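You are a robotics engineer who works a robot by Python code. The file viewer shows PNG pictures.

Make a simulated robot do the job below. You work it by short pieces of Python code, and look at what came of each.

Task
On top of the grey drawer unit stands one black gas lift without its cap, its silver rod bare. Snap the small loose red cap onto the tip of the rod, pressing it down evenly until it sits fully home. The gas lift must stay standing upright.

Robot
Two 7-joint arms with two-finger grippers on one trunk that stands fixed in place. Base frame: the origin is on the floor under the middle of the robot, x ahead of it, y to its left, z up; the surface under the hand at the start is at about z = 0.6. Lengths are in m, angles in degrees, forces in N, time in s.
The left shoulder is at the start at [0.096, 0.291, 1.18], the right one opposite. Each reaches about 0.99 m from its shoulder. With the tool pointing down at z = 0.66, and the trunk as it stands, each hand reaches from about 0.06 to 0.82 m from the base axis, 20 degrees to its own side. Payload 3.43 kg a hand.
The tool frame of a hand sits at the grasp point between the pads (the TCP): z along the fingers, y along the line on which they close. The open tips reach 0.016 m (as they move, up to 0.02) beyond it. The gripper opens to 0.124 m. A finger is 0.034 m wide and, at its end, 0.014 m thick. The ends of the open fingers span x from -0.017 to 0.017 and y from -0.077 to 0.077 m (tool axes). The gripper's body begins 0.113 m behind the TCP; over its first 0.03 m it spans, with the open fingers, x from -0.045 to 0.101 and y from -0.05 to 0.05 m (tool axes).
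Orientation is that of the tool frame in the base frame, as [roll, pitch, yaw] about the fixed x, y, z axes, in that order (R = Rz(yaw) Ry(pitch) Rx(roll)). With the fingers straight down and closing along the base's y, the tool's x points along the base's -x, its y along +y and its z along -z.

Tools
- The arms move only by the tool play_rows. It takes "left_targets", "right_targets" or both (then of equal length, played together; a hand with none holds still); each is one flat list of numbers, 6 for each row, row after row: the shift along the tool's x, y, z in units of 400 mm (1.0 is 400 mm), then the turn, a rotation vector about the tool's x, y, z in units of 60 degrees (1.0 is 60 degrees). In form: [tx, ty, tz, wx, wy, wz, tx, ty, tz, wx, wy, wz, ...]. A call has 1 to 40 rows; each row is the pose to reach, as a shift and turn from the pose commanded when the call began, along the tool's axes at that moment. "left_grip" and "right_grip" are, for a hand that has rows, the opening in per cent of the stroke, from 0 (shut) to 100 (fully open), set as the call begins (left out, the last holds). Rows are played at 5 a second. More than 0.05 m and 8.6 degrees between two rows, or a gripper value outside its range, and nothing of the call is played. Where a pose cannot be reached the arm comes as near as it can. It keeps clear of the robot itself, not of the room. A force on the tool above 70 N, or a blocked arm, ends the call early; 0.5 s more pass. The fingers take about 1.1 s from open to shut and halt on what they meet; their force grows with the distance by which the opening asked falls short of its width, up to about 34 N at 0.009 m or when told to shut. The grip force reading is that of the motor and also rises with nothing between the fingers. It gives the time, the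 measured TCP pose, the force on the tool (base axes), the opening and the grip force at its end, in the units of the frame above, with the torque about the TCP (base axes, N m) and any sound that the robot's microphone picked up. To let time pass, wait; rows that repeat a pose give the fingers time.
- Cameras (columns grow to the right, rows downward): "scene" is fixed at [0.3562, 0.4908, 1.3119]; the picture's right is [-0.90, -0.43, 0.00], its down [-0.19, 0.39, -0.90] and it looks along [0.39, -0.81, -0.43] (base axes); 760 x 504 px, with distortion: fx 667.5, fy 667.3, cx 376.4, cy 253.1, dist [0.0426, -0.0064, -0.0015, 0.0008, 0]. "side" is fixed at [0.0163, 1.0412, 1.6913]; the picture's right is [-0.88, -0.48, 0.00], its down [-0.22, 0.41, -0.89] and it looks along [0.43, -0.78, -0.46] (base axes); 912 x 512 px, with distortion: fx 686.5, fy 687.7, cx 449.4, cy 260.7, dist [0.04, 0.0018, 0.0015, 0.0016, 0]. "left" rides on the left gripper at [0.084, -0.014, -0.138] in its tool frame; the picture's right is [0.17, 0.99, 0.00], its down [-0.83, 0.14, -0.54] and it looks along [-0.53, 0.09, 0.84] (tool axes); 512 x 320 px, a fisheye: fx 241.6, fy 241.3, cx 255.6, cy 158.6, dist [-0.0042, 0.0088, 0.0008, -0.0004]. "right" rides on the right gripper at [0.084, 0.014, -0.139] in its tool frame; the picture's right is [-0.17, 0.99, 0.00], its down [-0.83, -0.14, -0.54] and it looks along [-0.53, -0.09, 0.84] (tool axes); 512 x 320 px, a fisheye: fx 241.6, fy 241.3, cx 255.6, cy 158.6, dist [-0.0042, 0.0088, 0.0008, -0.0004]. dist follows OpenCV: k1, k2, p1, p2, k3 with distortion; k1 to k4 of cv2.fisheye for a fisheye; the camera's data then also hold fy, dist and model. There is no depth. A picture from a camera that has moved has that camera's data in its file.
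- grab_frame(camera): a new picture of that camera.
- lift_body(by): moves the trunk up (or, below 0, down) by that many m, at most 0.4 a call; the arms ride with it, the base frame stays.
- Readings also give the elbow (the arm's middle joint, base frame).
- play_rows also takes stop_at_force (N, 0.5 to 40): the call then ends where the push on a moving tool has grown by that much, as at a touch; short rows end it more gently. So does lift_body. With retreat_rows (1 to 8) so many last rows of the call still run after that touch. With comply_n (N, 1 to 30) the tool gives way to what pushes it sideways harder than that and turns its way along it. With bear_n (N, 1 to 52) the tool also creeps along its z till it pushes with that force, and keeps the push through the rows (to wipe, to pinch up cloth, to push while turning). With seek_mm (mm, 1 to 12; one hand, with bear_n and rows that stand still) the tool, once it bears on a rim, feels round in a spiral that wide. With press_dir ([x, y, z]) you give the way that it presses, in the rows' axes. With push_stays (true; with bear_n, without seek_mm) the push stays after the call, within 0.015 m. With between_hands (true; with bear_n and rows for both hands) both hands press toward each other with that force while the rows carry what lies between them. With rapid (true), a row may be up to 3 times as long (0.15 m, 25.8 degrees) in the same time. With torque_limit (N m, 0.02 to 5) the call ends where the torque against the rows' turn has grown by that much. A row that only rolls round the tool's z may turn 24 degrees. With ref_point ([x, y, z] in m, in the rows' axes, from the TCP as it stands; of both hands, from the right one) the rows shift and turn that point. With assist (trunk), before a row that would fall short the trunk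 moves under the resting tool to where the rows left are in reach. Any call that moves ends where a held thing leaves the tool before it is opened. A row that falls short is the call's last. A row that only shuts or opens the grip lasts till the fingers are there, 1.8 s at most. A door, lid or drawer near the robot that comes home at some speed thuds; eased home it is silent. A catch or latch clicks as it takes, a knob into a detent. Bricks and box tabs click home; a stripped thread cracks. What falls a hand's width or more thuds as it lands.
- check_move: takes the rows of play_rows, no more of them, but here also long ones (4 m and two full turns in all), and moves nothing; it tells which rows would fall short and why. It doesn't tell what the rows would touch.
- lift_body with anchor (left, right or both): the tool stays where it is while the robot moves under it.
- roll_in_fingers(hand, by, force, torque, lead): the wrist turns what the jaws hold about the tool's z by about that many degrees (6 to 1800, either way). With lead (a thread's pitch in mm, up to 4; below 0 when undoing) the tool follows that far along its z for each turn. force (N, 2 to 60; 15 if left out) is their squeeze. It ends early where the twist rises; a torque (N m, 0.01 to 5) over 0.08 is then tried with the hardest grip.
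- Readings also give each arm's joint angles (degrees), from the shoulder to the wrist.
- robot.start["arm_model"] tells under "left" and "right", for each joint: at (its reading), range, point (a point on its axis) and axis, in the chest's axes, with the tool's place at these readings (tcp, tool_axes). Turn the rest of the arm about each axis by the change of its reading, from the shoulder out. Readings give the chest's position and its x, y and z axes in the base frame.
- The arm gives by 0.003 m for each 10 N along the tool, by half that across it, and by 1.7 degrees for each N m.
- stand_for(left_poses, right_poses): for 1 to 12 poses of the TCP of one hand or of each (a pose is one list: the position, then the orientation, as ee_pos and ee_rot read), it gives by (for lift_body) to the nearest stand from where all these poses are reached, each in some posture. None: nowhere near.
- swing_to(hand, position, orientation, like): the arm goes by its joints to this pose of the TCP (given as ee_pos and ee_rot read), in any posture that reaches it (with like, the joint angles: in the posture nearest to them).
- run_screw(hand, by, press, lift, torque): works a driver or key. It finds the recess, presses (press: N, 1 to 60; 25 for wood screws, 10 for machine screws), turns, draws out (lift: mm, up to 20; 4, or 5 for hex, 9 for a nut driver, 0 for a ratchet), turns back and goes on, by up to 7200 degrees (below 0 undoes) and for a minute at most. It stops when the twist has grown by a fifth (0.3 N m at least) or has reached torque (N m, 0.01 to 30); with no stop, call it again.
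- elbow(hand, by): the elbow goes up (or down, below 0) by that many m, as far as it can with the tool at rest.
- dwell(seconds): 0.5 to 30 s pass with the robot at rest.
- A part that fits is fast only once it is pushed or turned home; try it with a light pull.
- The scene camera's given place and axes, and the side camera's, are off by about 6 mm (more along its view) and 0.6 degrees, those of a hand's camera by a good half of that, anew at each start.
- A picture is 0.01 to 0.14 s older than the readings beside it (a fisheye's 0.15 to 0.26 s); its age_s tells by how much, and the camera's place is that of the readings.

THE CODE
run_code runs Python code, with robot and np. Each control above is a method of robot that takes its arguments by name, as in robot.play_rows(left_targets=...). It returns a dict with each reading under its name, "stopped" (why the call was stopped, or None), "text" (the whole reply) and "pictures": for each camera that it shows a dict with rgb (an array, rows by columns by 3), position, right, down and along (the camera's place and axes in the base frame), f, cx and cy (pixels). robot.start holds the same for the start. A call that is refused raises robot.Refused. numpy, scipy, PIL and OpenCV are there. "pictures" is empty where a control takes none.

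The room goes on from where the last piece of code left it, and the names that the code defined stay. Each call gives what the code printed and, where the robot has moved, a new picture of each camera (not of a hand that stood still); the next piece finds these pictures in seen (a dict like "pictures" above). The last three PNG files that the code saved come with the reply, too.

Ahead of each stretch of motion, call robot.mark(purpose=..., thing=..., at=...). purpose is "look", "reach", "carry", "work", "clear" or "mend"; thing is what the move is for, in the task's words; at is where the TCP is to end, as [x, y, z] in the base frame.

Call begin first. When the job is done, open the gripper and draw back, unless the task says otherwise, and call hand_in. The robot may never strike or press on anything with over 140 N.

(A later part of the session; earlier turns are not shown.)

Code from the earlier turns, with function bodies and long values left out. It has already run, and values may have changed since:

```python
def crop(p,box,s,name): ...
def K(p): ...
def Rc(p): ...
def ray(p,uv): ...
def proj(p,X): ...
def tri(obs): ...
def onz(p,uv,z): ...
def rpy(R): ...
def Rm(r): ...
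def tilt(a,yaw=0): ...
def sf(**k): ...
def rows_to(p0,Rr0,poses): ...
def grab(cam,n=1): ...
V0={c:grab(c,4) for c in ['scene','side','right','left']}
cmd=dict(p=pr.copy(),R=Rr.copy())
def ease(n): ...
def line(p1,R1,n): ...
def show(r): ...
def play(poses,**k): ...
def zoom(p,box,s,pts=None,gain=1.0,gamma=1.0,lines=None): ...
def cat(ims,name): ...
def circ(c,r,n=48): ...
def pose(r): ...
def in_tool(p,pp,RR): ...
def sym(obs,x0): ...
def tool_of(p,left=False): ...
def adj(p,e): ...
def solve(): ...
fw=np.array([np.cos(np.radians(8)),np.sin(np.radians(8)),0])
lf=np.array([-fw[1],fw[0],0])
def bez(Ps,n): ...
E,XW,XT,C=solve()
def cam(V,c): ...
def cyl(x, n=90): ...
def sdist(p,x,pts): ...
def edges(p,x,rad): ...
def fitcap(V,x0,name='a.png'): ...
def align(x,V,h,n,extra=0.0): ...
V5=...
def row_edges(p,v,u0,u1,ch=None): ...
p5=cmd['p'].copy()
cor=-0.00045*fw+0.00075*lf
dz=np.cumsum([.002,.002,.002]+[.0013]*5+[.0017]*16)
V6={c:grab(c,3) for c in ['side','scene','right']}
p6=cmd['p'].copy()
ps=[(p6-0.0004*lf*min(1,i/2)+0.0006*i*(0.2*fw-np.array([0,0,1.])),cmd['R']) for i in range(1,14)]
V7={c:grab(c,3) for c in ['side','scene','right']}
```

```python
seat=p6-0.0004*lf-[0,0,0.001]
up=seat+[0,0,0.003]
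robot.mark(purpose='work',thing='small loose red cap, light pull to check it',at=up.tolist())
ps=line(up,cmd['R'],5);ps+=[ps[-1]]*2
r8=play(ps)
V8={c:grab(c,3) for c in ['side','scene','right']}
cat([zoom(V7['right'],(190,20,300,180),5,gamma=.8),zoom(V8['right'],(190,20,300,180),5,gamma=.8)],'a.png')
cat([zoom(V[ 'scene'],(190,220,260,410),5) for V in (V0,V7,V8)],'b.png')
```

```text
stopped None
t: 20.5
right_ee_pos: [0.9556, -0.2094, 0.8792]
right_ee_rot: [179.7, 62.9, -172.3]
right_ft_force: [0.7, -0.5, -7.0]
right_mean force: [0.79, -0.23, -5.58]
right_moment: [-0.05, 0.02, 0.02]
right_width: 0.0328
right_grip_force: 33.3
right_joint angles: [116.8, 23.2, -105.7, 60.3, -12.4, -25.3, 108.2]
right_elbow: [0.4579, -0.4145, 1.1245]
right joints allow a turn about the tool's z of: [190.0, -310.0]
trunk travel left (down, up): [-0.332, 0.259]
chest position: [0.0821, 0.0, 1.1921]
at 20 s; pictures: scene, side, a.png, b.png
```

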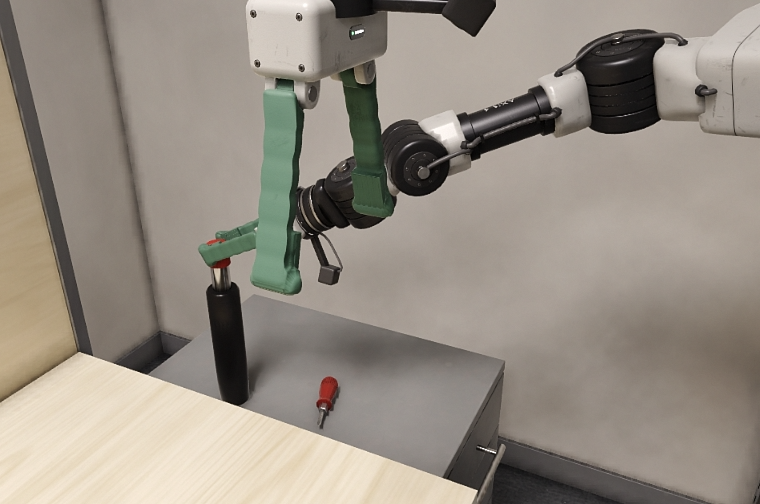

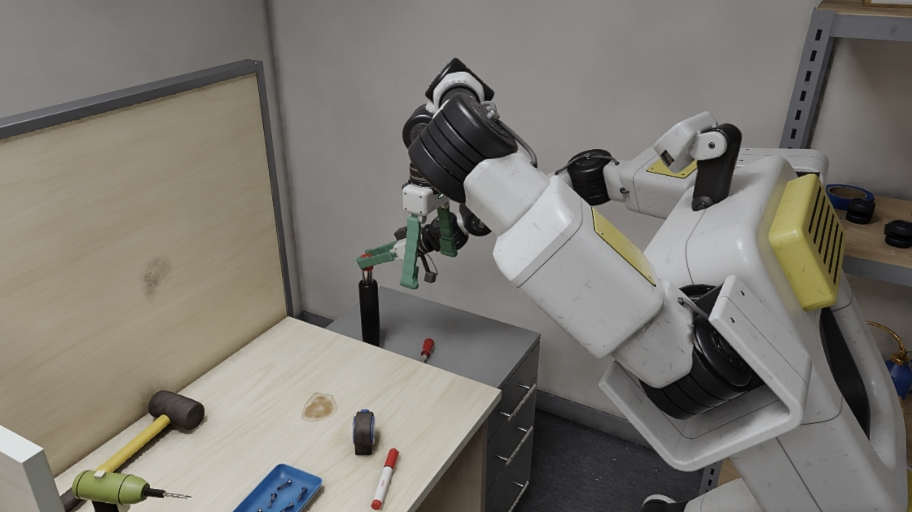

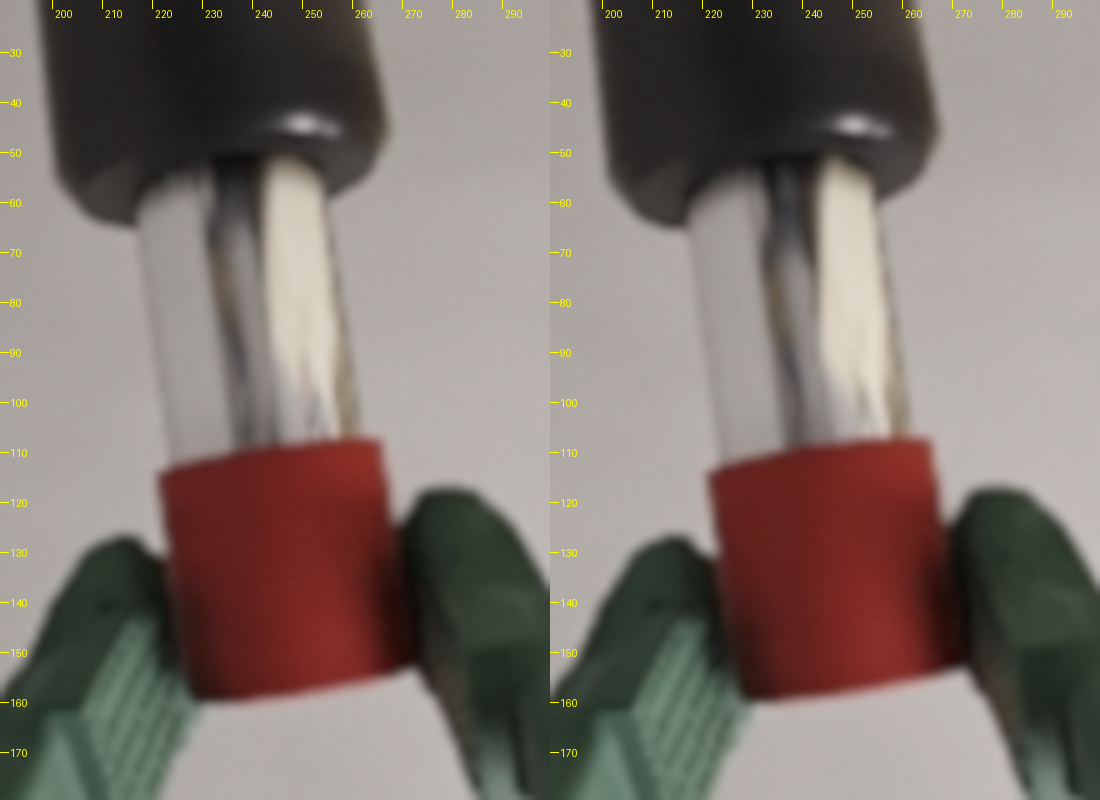

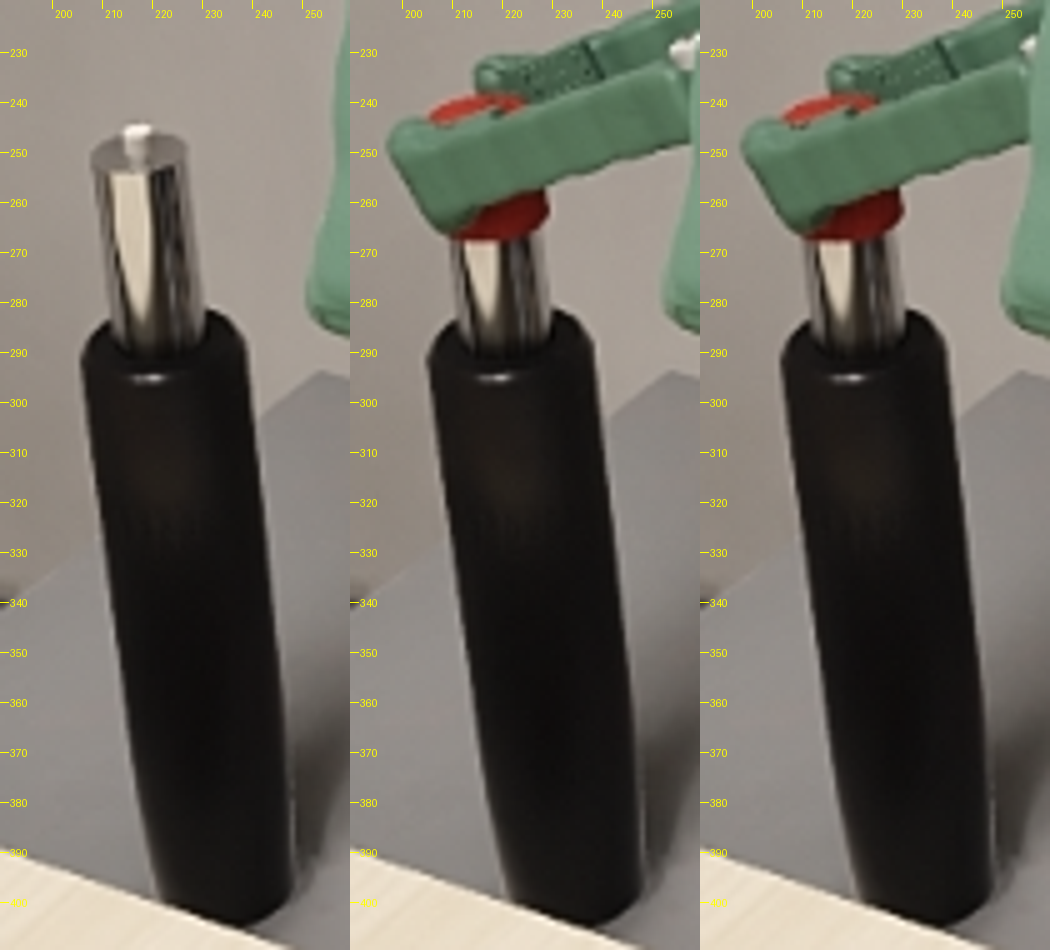

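```python
rest=up-[0,0,0.0033]+0.0003*fw
back=rest-0.14*fw+[0,0,0.09]
robot.mark(purpose='clear',thing='red cap on the gas lift',at=back.tolist())
play(line(rest,cmd['R'],2))
r9=play([(rest,cmd['R'])],right_grip=65)
if r9['right_width']>0.07:
    r10=play(line(back,cmd['R'],9))
V9={c:grab(c,3) for c in ['side','scene','right']}
x9=fitcap(V9,np.r_[XW['rod']-[0,0,.023],0,0,.016,.032])
cat([zoom(V['scene'],(190,220,260,410),5) for V in (V0,V9)],'b.png')
```

```text
stopped None
t: 21.2
right_ee_pos: [0.9554, -0.2102, 0.88]
right_ee_rot: [179.6, 63.1, -172.4]
right_ft_force: [-0.9, -0.3, -3.3]
right_moment: [-0.07, 0.08, -0.02]
right_width: 0.0328
right_grip_force: 33.5
right_joint angles: [116.7, 22.9, -105.6, 59.8, -12.4, -25.1, 108.0]
right_elbow: [0.4604, -0.4132, 1.1259]
right joints allow a turn about the tool's z of: [190.0, -310.0]
trunk travel left (down, up): [-0.332, 0.259]
chest position: [0.0814, -0.0006, 1.1914]
stopped None
t: 22.1
right_ee_pos: [0.9556, -0.2097, 0.8801]
right_ee_rot: [179.5, 63.3, -172.5]
right_ft_force: [-0.4, 0.0, 0.4]
right_mean force: [0.05, -0.05, -0.49]
right_moment: [0.02, -0.01, 0.01]
right_width: 0.0805
right_grip_force: 0.1
right_joint angles: [116.5, 23.0, -105.5, 60.0, -11.9, -25.4, 107.9]
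right_elbow: [0.4604, -0.4121, 1.1225]
right joints allow a turn about the tool's z of: [190.0, -310.0]
trunk travel left (down, up): [-0.332, 0.259]
chest position: [0.0811, -0.0005, 1.1914]
stopped None
t: 24.3
right_ee_pos: [0.8175, -0.229, 0.9685]
right_ee_rot: [179.5, 63.3, -172.6]
right_ft_force: [0.2, -0.6, -0.5]
right_moment: [-0.04, 0.01, -0.02]
right_width: 0.0805
right_grip_force: 0.0
right_joint angles: [125.9, 42.6, -102.5, 101.3, -26.2, -44.1, 117.7]
right_elbow: [0.4027, -0.526, 1.185]
right joints allow a turn about the tool's z of: [190.0, -310.0]
trunk travel left (down, up): [-0.332, 0.259]
chest position: [0.0811, -0.0005, 1.1916]
{'right': 90, 'scene': 81, 'side': 46} rms 0.34
mouth-rod fw,lf,z mm [  0.7  -1.  -22.2] lean [-0.3  0. ] +- [0.5 0.4] r,h [0.0161 0.0324]
at 24 s; pictures: scene, right, side, a.png, b.png
```

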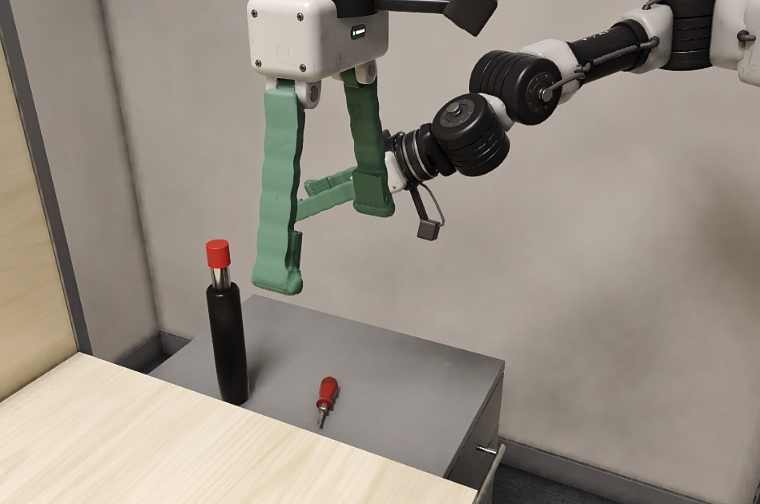

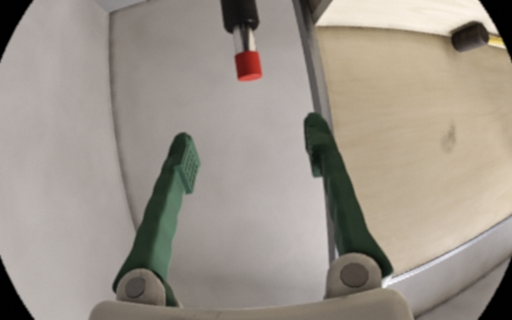

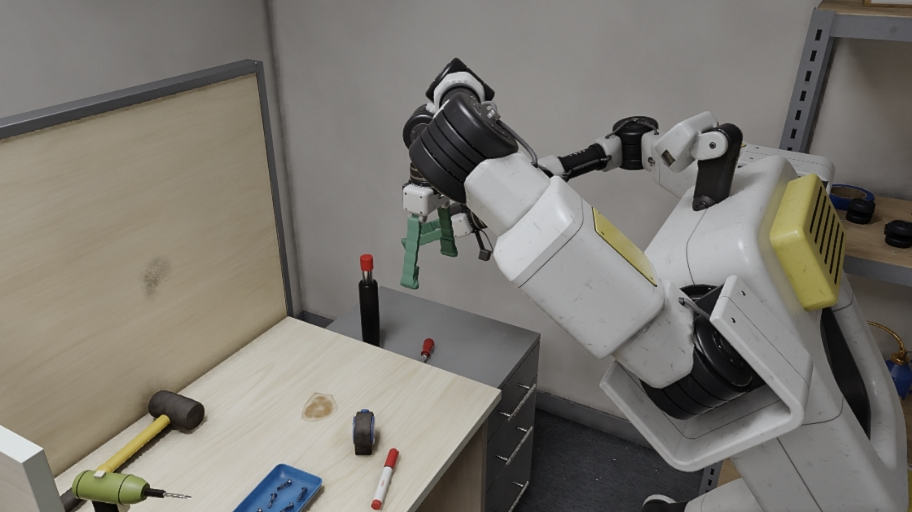

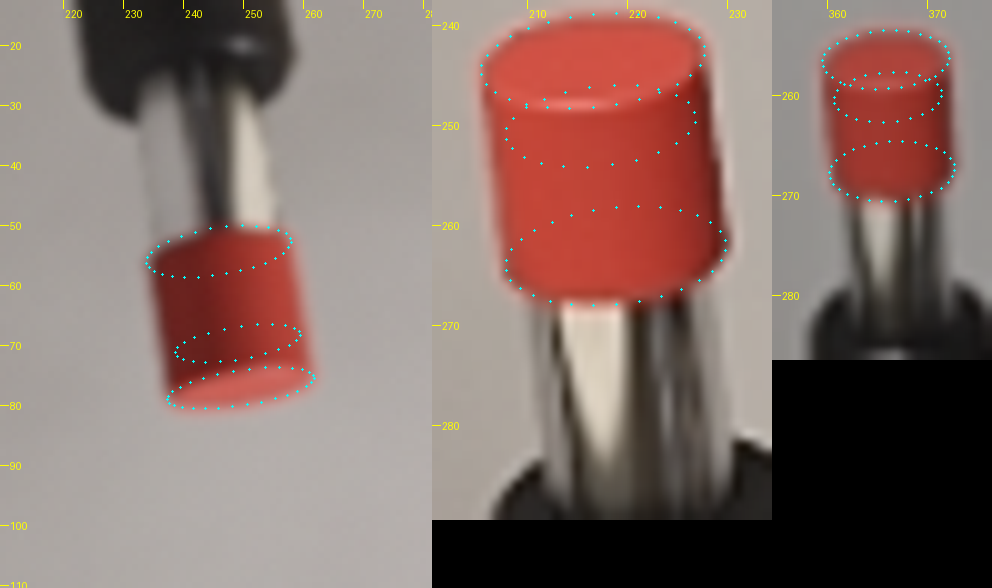

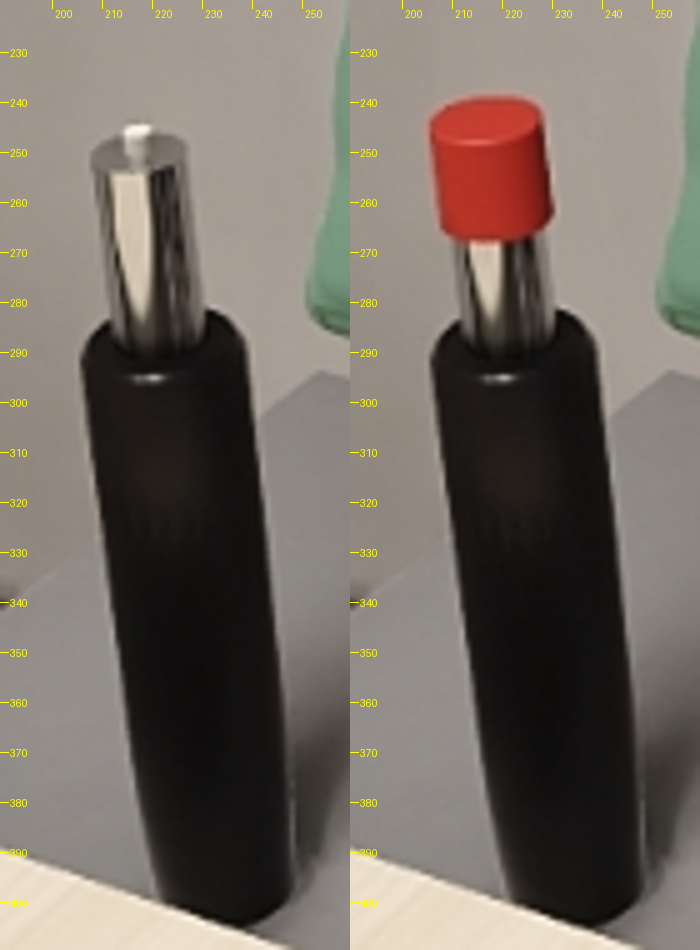

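Request:
hand_in()

```text
Handed in.
```

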